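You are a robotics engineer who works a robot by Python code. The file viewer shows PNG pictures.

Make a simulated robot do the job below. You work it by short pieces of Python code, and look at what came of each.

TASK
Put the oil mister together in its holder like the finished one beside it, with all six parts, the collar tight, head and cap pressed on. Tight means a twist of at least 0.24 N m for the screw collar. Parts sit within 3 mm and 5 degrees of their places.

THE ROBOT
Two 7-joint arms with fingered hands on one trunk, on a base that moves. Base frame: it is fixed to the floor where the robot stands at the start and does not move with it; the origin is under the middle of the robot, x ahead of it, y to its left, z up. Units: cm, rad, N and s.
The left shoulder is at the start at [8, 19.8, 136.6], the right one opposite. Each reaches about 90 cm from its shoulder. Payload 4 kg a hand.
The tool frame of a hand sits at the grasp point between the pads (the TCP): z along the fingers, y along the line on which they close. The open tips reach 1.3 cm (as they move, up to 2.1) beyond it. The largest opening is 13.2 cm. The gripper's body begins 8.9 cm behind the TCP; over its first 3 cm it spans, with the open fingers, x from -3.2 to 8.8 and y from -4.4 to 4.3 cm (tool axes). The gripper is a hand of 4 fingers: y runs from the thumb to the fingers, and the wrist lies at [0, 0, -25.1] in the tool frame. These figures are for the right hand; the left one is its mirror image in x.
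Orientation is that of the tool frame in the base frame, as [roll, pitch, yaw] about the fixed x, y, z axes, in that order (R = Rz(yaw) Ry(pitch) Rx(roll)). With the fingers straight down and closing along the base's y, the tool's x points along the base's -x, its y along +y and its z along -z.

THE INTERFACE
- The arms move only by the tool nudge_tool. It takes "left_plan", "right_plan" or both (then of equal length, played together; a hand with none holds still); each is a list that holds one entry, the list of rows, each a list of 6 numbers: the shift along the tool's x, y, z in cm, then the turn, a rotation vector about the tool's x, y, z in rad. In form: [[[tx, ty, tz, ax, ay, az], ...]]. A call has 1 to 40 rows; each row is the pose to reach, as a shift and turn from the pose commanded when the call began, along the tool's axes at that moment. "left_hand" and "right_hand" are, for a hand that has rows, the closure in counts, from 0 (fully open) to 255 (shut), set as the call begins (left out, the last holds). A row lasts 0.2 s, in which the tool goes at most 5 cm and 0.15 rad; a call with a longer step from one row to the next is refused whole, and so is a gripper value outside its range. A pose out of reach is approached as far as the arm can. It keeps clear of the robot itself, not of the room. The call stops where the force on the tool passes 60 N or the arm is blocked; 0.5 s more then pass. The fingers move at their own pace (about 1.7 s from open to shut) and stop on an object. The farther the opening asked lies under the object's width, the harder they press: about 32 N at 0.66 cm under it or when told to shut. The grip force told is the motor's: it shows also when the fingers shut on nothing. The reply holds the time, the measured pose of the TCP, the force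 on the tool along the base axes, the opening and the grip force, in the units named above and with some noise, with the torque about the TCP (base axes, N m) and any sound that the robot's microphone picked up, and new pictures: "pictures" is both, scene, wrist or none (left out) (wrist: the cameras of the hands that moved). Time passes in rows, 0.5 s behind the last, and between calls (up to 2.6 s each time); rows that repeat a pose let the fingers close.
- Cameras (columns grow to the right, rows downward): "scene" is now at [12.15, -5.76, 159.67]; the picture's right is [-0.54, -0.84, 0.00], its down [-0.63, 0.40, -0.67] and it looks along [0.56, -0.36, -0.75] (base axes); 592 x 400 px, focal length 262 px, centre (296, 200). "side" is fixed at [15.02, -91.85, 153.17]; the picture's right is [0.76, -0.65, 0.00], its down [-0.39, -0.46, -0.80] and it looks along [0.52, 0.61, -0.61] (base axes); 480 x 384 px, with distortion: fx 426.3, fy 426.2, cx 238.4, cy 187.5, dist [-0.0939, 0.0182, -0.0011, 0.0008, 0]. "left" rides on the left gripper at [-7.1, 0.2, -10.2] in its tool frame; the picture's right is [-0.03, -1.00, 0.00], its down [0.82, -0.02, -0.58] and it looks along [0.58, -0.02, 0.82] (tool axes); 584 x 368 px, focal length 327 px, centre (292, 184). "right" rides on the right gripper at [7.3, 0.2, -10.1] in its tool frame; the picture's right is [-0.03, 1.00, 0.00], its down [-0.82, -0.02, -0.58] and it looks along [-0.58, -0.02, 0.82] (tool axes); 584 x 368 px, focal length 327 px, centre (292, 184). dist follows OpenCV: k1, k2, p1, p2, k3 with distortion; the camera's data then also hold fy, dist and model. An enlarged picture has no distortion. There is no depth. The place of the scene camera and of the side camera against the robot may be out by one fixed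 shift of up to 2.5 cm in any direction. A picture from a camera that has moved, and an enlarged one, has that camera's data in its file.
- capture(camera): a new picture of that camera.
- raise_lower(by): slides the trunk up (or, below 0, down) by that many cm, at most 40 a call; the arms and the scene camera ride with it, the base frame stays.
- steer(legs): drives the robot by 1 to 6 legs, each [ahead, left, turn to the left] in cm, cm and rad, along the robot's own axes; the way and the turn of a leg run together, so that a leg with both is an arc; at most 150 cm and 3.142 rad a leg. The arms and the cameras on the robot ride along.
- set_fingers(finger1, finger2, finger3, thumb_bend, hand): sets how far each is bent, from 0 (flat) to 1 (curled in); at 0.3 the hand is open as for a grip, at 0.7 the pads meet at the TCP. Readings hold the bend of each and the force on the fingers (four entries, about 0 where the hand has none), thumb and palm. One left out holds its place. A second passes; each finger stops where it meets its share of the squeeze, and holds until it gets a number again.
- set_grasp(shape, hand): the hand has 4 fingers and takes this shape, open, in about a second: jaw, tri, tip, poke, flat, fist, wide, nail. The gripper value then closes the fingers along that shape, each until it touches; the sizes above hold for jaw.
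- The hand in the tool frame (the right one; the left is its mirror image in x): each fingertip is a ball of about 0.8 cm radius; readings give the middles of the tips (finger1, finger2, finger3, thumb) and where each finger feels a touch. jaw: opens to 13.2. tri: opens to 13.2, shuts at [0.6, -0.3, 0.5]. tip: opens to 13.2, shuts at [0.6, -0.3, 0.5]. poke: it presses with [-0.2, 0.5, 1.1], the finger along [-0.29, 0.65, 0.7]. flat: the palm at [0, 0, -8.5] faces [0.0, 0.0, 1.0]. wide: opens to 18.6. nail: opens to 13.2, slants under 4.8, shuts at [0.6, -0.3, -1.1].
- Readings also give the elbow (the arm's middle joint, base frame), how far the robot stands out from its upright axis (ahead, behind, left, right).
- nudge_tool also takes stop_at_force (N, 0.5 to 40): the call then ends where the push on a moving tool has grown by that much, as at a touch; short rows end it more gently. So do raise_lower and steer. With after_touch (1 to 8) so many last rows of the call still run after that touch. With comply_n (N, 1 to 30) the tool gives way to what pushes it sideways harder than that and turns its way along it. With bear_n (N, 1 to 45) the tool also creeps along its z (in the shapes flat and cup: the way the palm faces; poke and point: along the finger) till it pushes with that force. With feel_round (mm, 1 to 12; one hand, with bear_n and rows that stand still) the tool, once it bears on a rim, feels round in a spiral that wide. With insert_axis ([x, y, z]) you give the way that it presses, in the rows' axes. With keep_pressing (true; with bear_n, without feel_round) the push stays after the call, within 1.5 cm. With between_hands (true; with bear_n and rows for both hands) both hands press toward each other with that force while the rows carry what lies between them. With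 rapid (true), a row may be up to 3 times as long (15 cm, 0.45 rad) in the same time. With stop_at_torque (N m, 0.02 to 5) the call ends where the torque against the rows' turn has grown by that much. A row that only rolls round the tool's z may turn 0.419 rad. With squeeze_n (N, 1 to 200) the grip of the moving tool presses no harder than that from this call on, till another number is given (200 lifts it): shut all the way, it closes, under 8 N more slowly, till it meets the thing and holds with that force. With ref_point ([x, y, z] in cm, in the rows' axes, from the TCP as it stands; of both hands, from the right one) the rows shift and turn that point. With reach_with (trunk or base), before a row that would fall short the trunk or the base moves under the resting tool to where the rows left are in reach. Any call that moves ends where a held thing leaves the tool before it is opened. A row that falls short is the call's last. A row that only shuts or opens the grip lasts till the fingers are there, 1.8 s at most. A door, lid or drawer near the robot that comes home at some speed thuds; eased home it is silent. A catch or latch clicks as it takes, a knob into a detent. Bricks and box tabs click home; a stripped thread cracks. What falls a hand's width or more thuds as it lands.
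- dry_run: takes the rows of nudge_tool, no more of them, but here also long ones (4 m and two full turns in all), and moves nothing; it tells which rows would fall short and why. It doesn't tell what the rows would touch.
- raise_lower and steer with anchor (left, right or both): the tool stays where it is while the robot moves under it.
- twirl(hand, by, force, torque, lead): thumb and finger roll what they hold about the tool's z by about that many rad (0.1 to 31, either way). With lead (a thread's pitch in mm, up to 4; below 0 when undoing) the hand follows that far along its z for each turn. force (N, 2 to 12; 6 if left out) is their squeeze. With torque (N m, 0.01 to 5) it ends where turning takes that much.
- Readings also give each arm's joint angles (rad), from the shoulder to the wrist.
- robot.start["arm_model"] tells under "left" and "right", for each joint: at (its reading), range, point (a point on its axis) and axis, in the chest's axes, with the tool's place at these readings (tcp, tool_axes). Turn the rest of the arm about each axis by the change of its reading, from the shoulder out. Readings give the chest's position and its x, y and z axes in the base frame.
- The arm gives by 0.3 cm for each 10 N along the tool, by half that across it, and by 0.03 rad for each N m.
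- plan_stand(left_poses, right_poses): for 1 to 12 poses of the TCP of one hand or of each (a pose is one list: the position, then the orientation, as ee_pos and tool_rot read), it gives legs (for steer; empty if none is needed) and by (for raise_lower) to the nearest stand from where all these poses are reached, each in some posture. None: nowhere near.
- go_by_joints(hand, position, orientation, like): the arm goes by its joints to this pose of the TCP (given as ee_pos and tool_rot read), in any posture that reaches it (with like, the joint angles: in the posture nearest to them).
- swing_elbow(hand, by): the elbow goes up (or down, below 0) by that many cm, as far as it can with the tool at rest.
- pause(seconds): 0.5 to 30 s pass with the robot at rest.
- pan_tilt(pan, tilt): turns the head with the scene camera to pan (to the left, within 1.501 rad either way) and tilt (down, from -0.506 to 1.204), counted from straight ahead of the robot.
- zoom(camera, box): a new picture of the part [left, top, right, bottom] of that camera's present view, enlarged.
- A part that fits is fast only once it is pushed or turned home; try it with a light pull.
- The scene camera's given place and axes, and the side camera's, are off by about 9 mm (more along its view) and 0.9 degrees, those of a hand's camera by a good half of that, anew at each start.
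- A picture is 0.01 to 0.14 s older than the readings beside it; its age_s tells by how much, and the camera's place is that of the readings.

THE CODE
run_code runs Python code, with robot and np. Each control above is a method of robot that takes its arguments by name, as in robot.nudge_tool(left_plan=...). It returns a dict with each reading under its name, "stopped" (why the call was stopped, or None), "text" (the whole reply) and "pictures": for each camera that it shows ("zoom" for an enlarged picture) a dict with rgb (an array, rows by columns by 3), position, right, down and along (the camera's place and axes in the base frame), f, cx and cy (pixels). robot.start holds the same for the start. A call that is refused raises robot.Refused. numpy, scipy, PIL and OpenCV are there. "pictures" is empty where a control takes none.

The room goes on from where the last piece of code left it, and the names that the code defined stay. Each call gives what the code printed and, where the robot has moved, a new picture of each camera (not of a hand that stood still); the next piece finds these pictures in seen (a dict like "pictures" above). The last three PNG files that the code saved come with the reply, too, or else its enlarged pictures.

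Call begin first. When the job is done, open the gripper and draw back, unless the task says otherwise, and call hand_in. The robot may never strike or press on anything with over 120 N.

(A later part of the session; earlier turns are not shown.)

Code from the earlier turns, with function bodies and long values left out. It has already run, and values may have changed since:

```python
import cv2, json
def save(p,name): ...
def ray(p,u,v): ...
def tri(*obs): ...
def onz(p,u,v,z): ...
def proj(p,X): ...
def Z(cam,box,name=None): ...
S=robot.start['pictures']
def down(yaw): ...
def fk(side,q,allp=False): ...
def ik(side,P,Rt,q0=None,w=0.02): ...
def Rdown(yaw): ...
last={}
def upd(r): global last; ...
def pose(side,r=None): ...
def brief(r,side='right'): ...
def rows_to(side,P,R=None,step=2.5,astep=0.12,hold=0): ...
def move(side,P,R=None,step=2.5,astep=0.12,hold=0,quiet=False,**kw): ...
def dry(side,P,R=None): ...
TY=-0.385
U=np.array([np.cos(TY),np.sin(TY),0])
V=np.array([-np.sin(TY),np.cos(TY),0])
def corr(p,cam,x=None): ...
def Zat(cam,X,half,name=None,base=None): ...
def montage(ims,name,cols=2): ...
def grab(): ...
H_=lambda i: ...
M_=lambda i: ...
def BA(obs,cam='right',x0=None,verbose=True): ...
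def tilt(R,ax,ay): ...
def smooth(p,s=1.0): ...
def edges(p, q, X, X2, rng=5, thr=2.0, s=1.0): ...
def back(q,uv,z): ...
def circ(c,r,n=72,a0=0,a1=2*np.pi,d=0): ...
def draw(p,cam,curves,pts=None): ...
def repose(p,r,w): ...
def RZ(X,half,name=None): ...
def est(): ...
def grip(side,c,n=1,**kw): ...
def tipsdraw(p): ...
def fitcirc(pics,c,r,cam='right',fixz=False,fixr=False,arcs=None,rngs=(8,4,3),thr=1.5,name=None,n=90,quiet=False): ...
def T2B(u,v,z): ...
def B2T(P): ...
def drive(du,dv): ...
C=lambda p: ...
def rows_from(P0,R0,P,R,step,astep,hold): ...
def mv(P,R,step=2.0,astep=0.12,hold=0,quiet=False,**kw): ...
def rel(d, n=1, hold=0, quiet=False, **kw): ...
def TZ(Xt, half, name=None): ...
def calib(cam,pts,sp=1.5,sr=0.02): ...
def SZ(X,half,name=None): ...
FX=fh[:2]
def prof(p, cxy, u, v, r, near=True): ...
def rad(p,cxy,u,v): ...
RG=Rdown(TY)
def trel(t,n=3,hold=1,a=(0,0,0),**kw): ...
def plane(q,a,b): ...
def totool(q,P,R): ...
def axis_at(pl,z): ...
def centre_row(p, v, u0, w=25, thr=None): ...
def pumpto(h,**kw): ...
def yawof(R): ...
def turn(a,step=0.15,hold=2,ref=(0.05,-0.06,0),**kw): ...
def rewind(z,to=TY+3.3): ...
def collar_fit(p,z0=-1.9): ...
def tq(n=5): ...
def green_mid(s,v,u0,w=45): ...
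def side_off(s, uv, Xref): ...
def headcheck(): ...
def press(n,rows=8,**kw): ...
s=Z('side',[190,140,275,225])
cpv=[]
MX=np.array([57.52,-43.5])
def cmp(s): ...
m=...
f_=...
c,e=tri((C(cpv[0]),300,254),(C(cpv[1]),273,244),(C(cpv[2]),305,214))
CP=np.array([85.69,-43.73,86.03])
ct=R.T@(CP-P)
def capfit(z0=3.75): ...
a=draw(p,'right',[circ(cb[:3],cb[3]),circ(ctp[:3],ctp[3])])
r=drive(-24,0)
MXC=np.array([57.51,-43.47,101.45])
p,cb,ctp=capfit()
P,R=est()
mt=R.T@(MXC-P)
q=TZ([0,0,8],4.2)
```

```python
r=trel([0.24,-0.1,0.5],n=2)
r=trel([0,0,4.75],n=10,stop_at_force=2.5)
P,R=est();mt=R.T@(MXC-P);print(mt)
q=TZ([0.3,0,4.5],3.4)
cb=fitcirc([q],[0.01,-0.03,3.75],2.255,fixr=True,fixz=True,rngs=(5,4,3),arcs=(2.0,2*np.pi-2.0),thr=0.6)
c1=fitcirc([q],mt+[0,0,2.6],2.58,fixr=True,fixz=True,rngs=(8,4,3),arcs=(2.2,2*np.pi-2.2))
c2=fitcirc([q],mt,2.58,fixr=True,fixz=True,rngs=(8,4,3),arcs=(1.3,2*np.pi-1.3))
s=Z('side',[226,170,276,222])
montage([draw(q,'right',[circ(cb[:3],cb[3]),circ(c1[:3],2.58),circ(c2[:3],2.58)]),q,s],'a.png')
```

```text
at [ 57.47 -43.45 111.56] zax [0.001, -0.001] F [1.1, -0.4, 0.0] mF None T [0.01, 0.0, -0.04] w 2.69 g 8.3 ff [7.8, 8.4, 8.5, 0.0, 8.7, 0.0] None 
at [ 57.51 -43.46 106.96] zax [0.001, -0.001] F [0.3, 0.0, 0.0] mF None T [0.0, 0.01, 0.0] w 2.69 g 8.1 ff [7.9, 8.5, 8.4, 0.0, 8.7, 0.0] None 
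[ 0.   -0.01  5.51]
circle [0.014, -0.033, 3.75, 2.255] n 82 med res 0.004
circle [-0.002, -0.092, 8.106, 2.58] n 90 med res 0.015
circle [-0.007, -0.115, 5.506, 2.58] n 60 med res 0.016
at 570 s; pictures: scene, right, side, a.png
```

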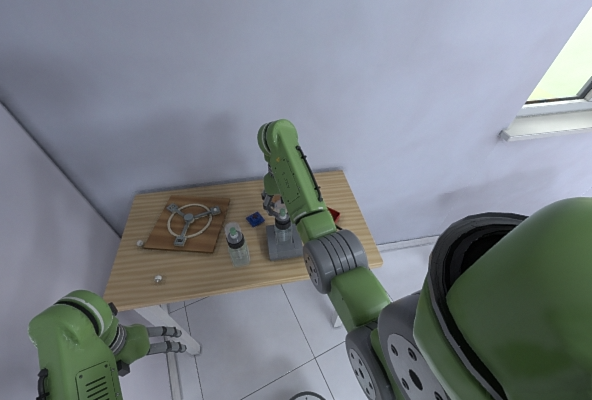

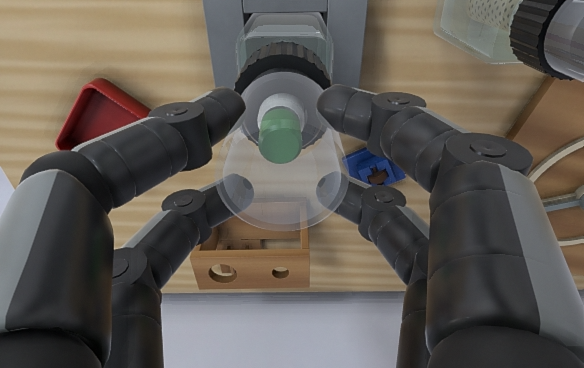

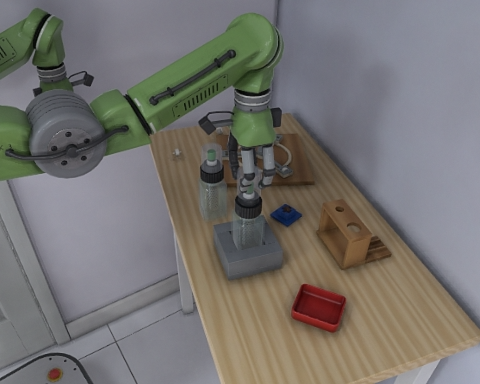

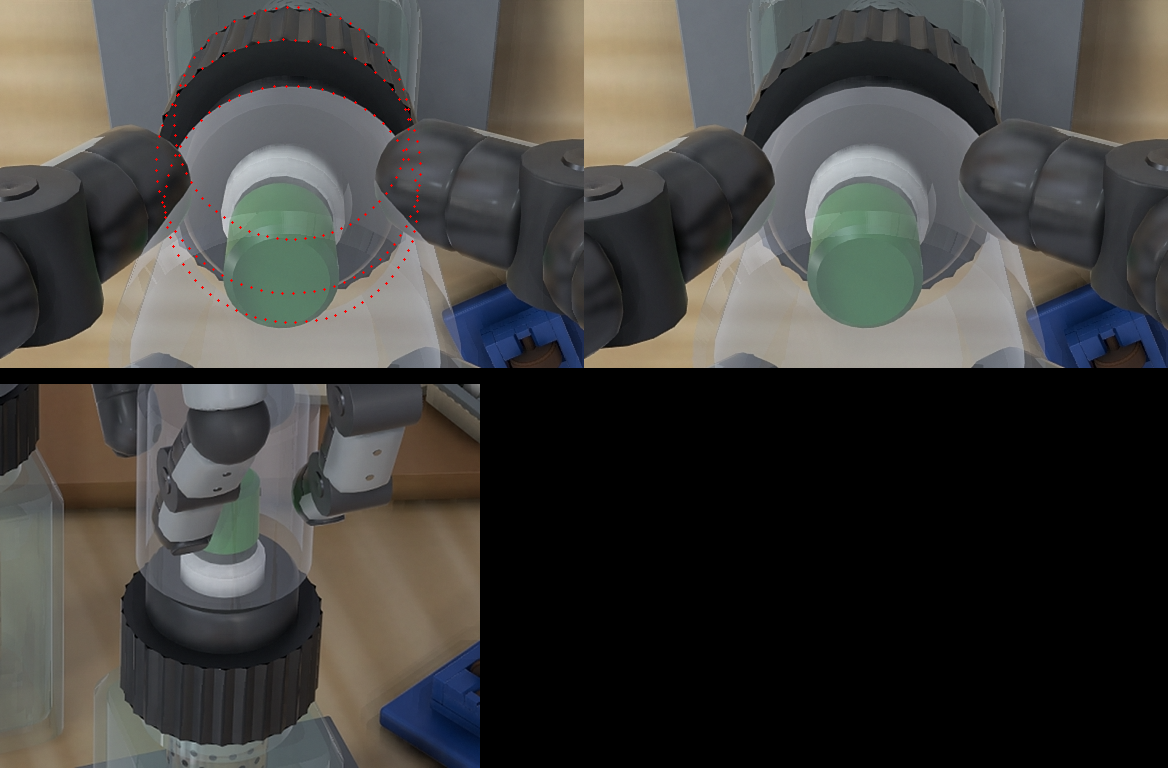

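```python
r=trel([-0.01,-0.07,0.2],n=2)
r=trel([0,0,1.8],n=18,hold=0,stop_at_force=3)
ims=[Z('side',[226,170,276,222])]
r=trel([0,0,0],n=1,hold=3,squeeze_n=15,right_hand=255)
for n in (6,10):
    r=press(n,rows=10);ims.append(Z('side',[226,170,276,222]))
    if r['stopped'] or 'snap' in r['text']: break
p,cb,ctp=capfit();ims.append(p)
montage(ims,'a.png')
```

```text
at [ 57.48 -43.49 106.66] zax [0.001, -0.001] F [-0.3, 0.9, -0.4] mF None T [-0.02, 0.01, 0.01] w 2.69 g 8.4 ff [8.0, 8.4, 8.5, 0.0, 8.7, 0.0] None 
at [ 57.5  -43.5  105.26] zax [0.001, -0.002] F [-0.5, -0.1, -0.1] mF None T [-0.01, -0.01, 0.01] w 2.71 g 7.6 ff [7.9, 9.0, 8.7, 0.1, 9.0, 0.1] stopped in row 17 (right hand): the force on the tool changed by as much as was asked; the commanded pose now lies on the row's line, as far along as the tool got 
at [ 57.47 -43.48 105.48] zax [0.001, -0.001] F [0.0, 0.8, -0.9] mF [-0.15, -0.03, -0.22] T [0.0, 0.02, 0.03] w 2.65 g 15.5 ff [14.2, 15.5, 15.4, 0.1, 15.0, 0.0] None 
press 6 at [ 57.51 -43.42 105.13] F [-2.8, 0.2, 4.8] mF [-0.81, 0.62, 4.86] T [-0.01, 0.08, -0.04] g 15.1 ff [15.4, 15.1, 15.4, 0.0, 16.1, 0.0] None 
press 10 at [ 57.46 -43.46 105.1 ] F [-1.2, 0.5, 9.8] mF [-1.5, 0.56, 9.0] T [-0.02, 0.06, 0.0] g 14.7 ff [16.9, 15.7, 16.0, 0.1, 16.4, 0.0] None 
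circle [0.119, -0.006, 3.386, 2.255] n 73 med res 0.005
circle [0.022, -0.015, 3.75, 2.255] n 75 med res 0.011
circle [0.061, -0.029, -1.35, 2.019] n 89 med res 0.000
at 581 s; pictures: scene, right, side, a.png
```

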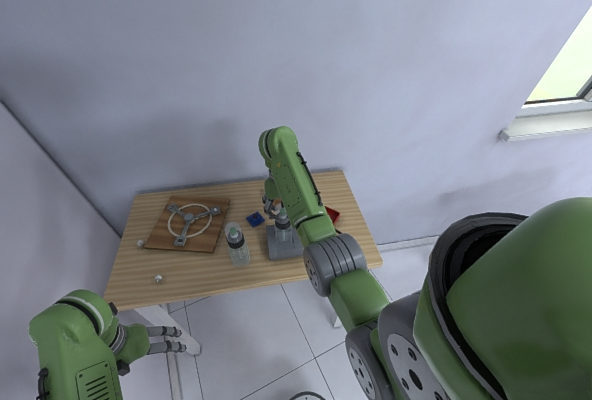

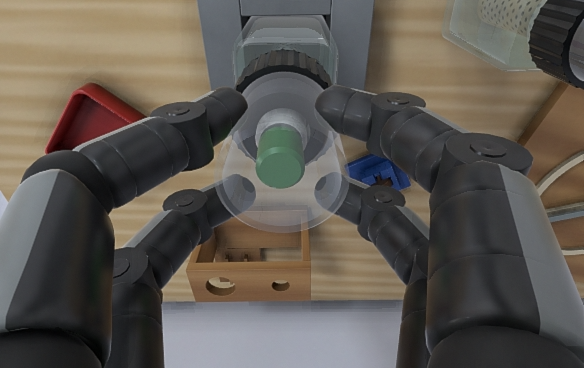

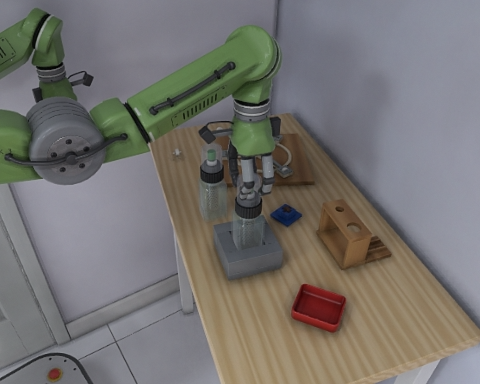

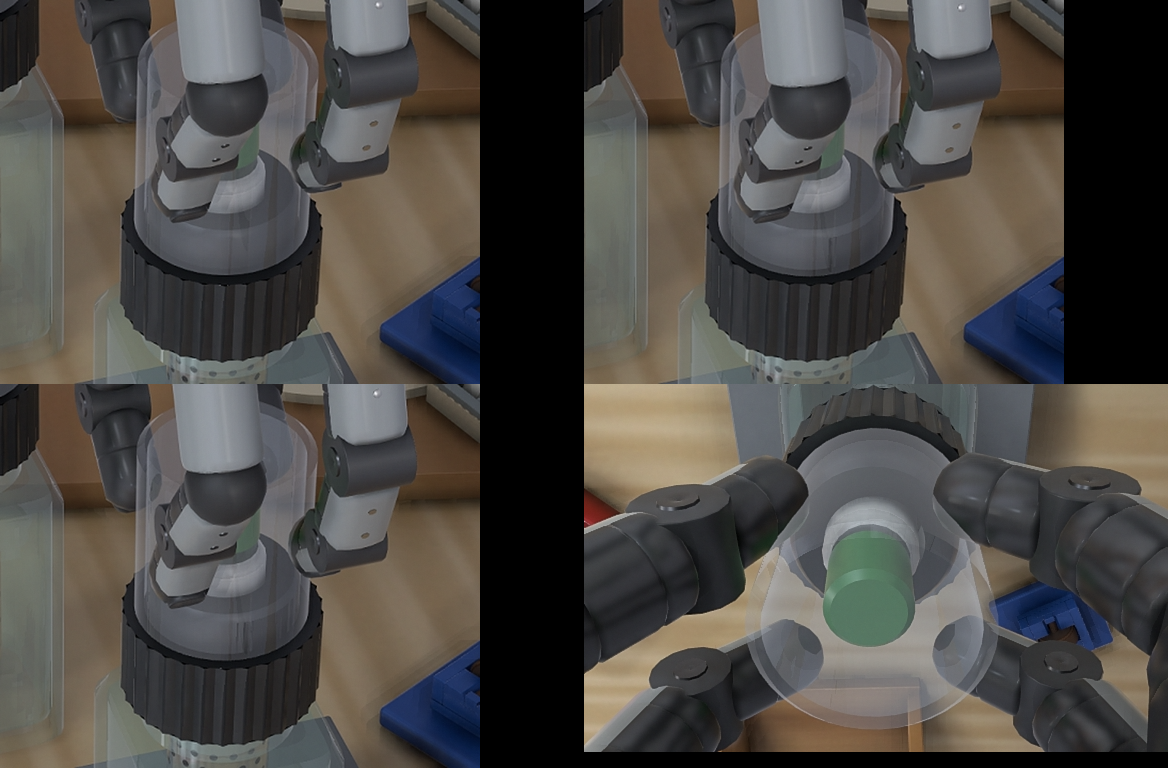

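```python
r=trel([0.03,0,0],n=1,hold=3,squeeze_n=22,right_hand=255)
ims=[]
for n in (14,18,23):
    r=press(n,rows=12);ims.append(Z('side',[226,170,276,222]))
    if r['stopped'] or 'heard' in r['text']: break
p,cb,ctp=capfit();ims.append(p)
montage(ims,'a.png')
```

```text
at [ 57.48 -43.49 105.07] zax [0.006, -0.002] F [0.9, 0.9, 8.4] mF [-0.16, -0.17, 9.21] T [-0.01, 0.02, 0.04] w 2.75 g 21.6 ff [23.9, 23.2, 22.0, 0.1, 23.1, 0.1] None 
press 14 at [ 57.57 -43.55 105.  ] F [-1.5, -0.3, 14.0] mF [-1.02, -0.65, 13.37] T [0.06, 0.09, 0.03] g 22.1 ff [24.7, 23.8, 22.8, 0.0, 24.2, 0.0] None ['heard: snap']
circle [0.14, -0.01, 3.27, 2.255] n 75 med res 0.002
circle [0.01, -0.024, 3.75, 2.255] n 73 med res 0.011
circle [0.017, -0.029, -1.35, 2.036] n 89 med res 0.000
at 585 s; pictures: scene, side, a.png
```

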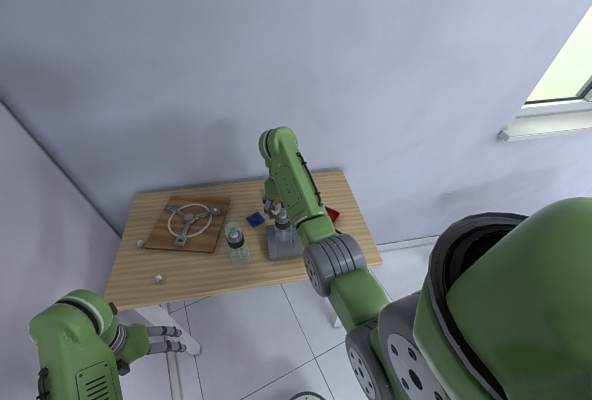

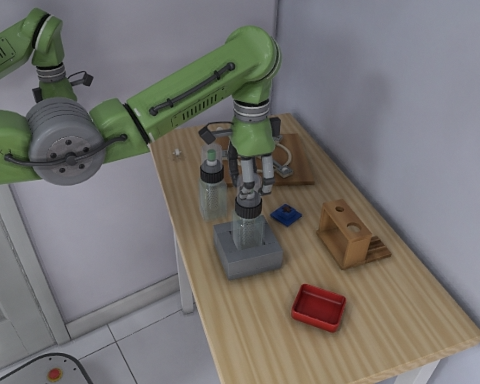

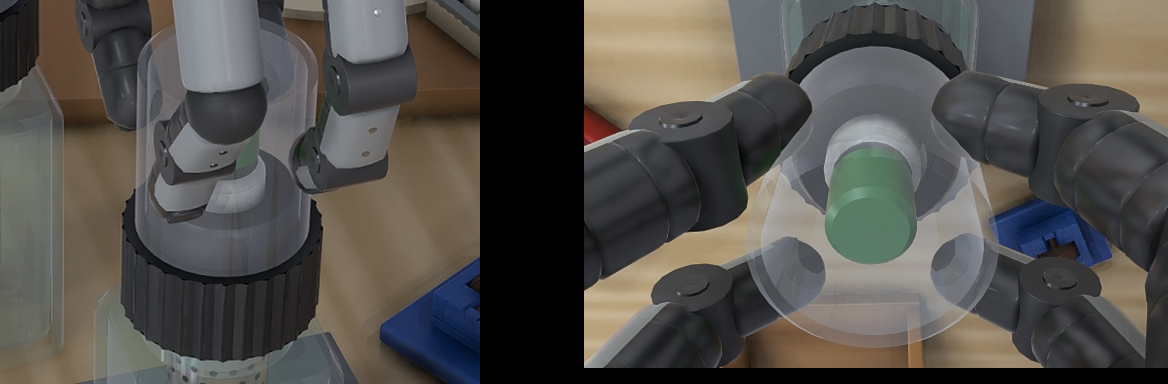

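```python
r=trel([0,0,-0.4],n=2)
r=grip('right',120,n=6)
r=trel([0,0,-6.5],n=7)
ps=[]
for yaw,du,dv in [(TY,-4,0),(TY+1.4,0,-4),(TY+2.9,3,0),(TY+1.2,0,-4)]:
    mv(MXC+du*U+dv*V+[0,0,10.5],Rdown(yaw),quiet=True);ps.append(RZ(MXC+[0,0,1.5],4.2))
mv(T2B(66,-34,113),RG,quiet=True,right_hand=0)
mv(T2B(52,-45,108),RG)
s=Z('side',[185,135,295,280],'b.png');s2=Z('side',[190,140,275,225],'c.png');s2['cam']='side'
montage(ps,'a.png')
```

```text
at [ 57.54 -43.59 104.98] zax [0.002, -0.004] F [0.5, 0.3, 6.0] mF None T [0.03, -0.02, 0.02] w 2.75 g 22.1 ff [24.4, 24.2, 22.5, 0.0, 23.4, 0.0] None 
right P [ 57.53 -43.65 105.47] yaw -0.381 zax [-0.003, 0.002, -1.0] F [-0.5, -0.3, 0.2] T [-0.01, 0.0, -0.01] w 6.95 g 0.1 stop None
    ["right joints allow a turn about the tool's z of: [2.443, -4.014]"]
   tips [[1.81, 4.39, 0.49], [-1.82, 4.27, 0.5], [-1.75, -4.28, 0.48], [1.87, -4.29, 0.51]] ff [0.0, 0.1, 0.0, 0.0, 0.1, 0.0]
at [ 57.55 -43.5  111.11] zax [-0.005, 0.003] F [-0.1, -0.3, 0.9] mF None T [-0.02, -0.01, 0.01] w 6.95 g 0.1 ff [0.0, 0.0, 0.0, 0.0, 0.0, 0.0] None 
at [ 31.35 -61.34 107.88] err [ 0.06 -0.1  -0.12] rerr [-0.005, 0.004, 0.004] F [-0.3, 0.2, 0.6] T [-0.02, 0.0, 0.0] w 13.19 g 0.0 None
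at 608 s; pictures: scene, right, side, b.png, c.png, a.png
```

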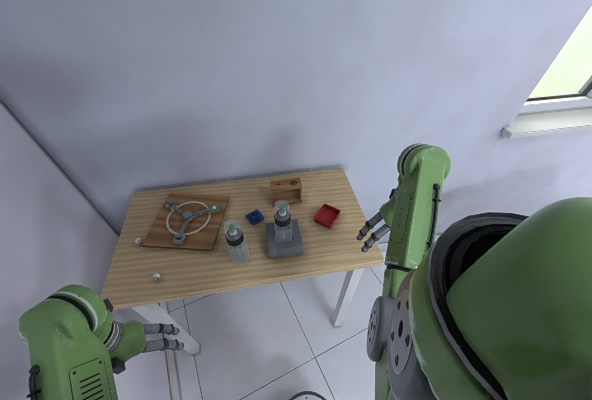

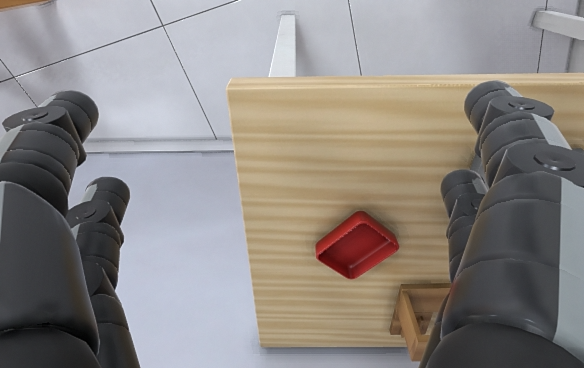

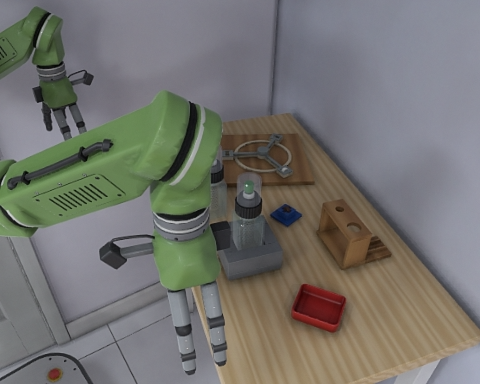

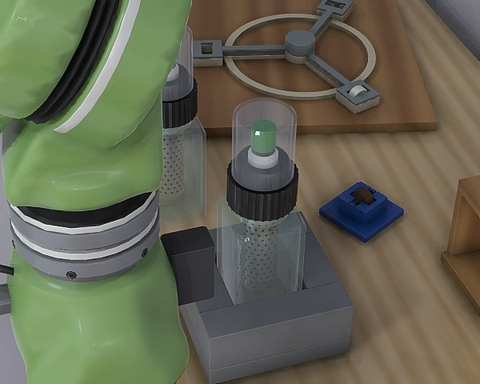

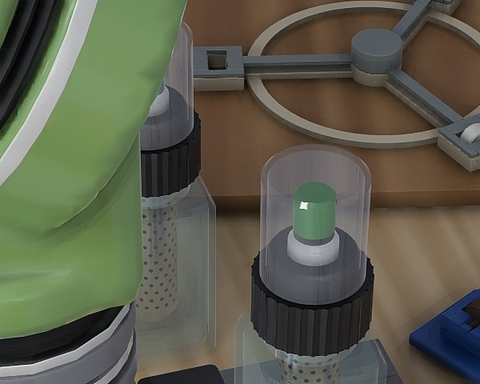

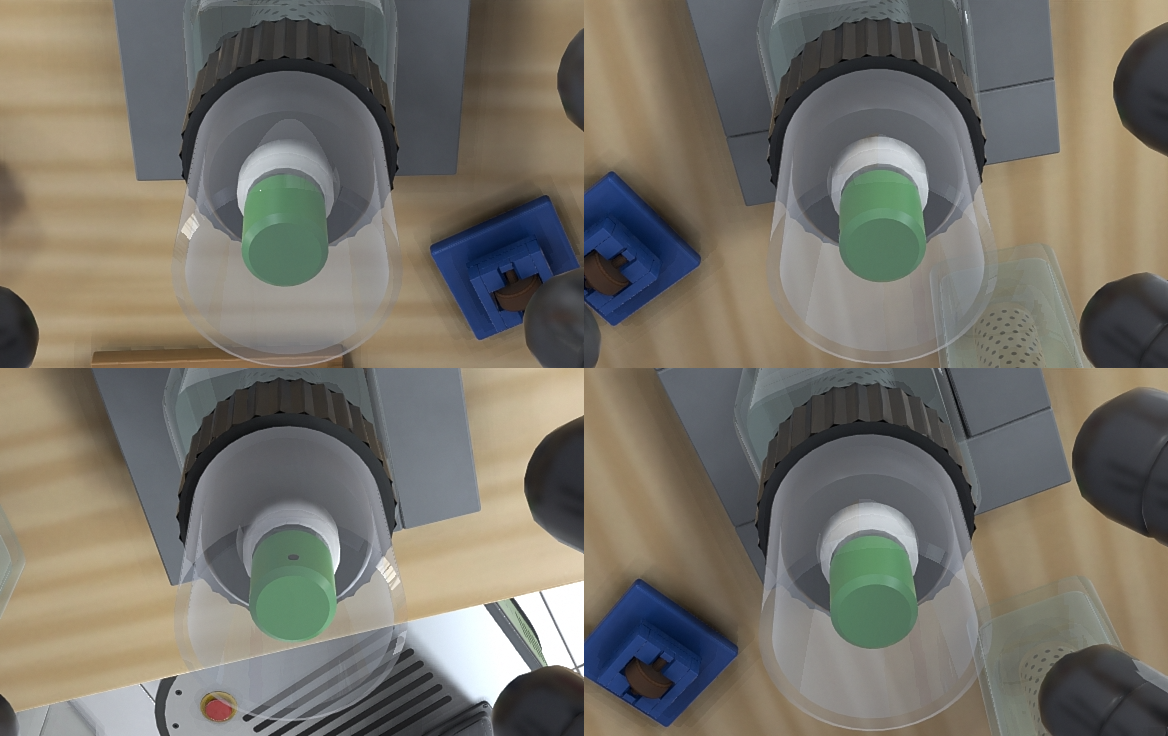

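```python
mv(T2B(42,-22,104),RG)
r=upd(robot.pause(seconds=2))
s2=Z('side',[190,140,275,225],'c.png');s2['cam']='side'
print('cap top mine/fin',prof(s2,MX,316,145,2.05,False),prof(s2,FX,146,13,2.05,False),' cap bottom',prof(s2,MX,312,303,2.25),prof(s2,FX,147,150,2.25))
now=robot.capture(camera='side')['pictures']['side']
montage([cv2.resize(S['side']['rgb'],None,fx=1.6,fy=1.6),cv2.resize(now['rgb'],None,fx=1.6,fy=1.6)],'a.png')
Z('side',[180,135,300,285],'b.png')
```

```text
at [ 31.25 -58.38 107.41] err [  0.59 -22.21   3.41] rerr [-0.008, 0.006, 0.001] F [0.1, -0.4, -0.3] T [-0.01, -0.02, 0.0] w 13.19 g 0.2 None ["right hand out of reach, approached as far as the arm can: row 2 (row 2: the arm would meet the robot's body; short by 1.0 cm and 0.0 rad)"]
cap top mine/fin 106.53279558530947 104.82733336124689  cap bottom 101.43546850054628 99.73661250961985
at 611 s; pictures: scene, right, side, c.png, a.png, b.png
```

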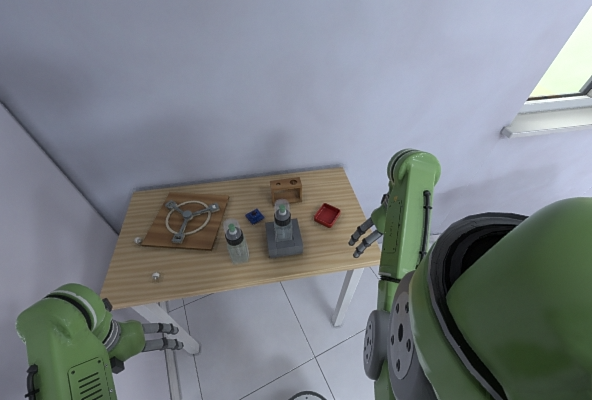

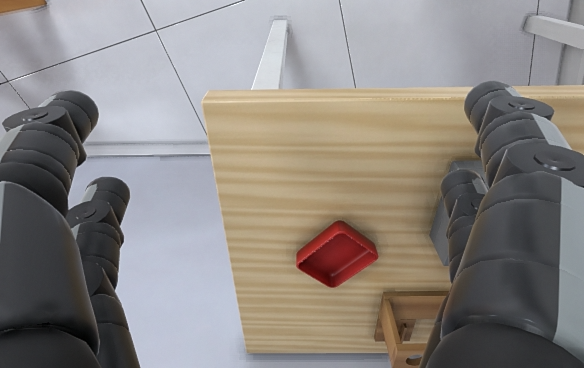

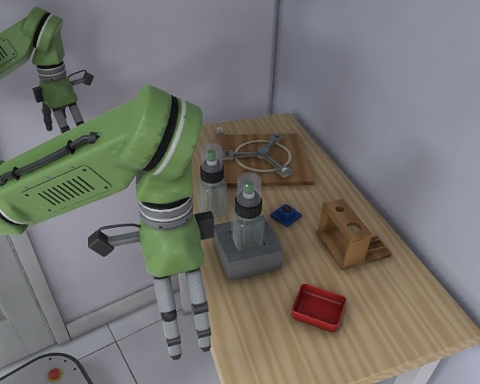

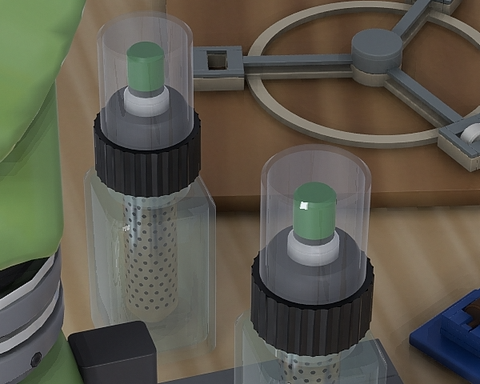

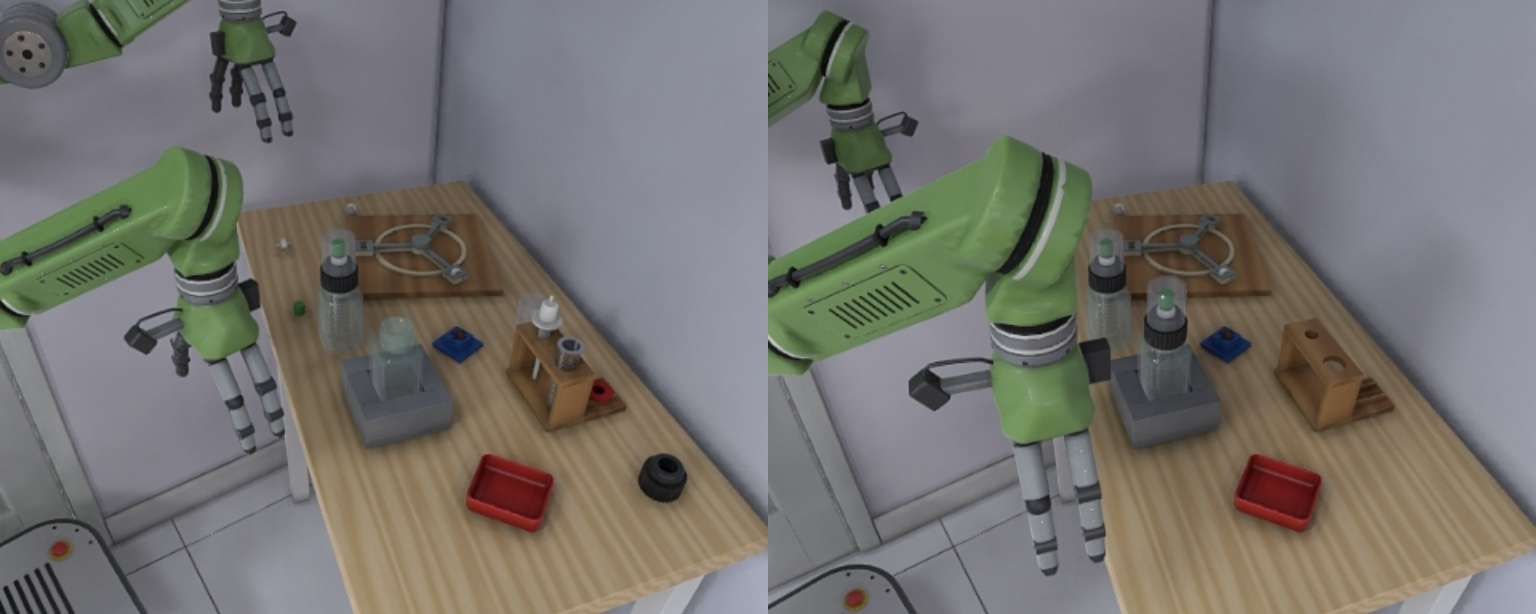

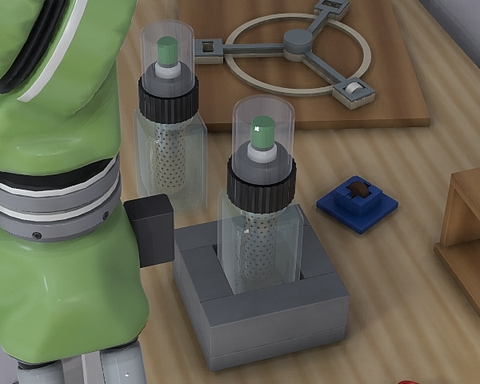

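```python
mv(T2B(52,-46,108),RG)
r=upd(robot.pause(seconds=1));print(r['right_mean force'],r['left_mean force'],r['right_width'],r['left_width'])
```

```text
at [ 31.01 -62.19 108.03] err [ 0.1  -0.03  0.03] rerr [0.004, 0.003, 0.002] F [-0.1, -0.6, 0.7] T [-0.02, 0.01, -0.02] w 13.19 g 0.1 None 
[-0.02, 0.19, -0.18] [-0.08, 0.05, -0.13] 13.19 13.2
at 613 s; pictures: scene, right, side
```

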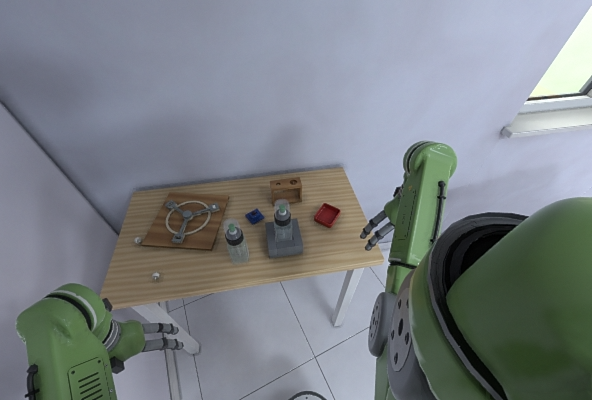

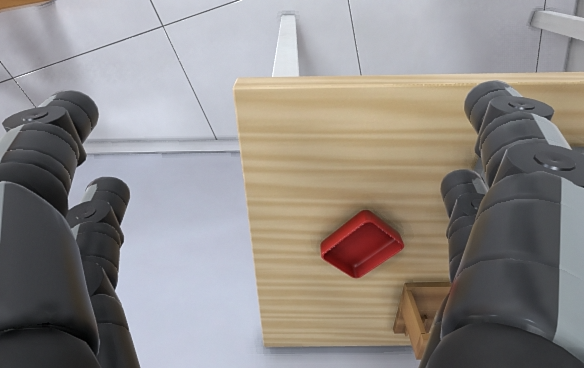

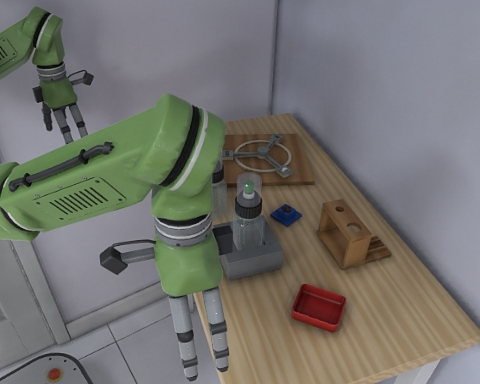

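Request:
hand_in()

```text
Handed in.
```

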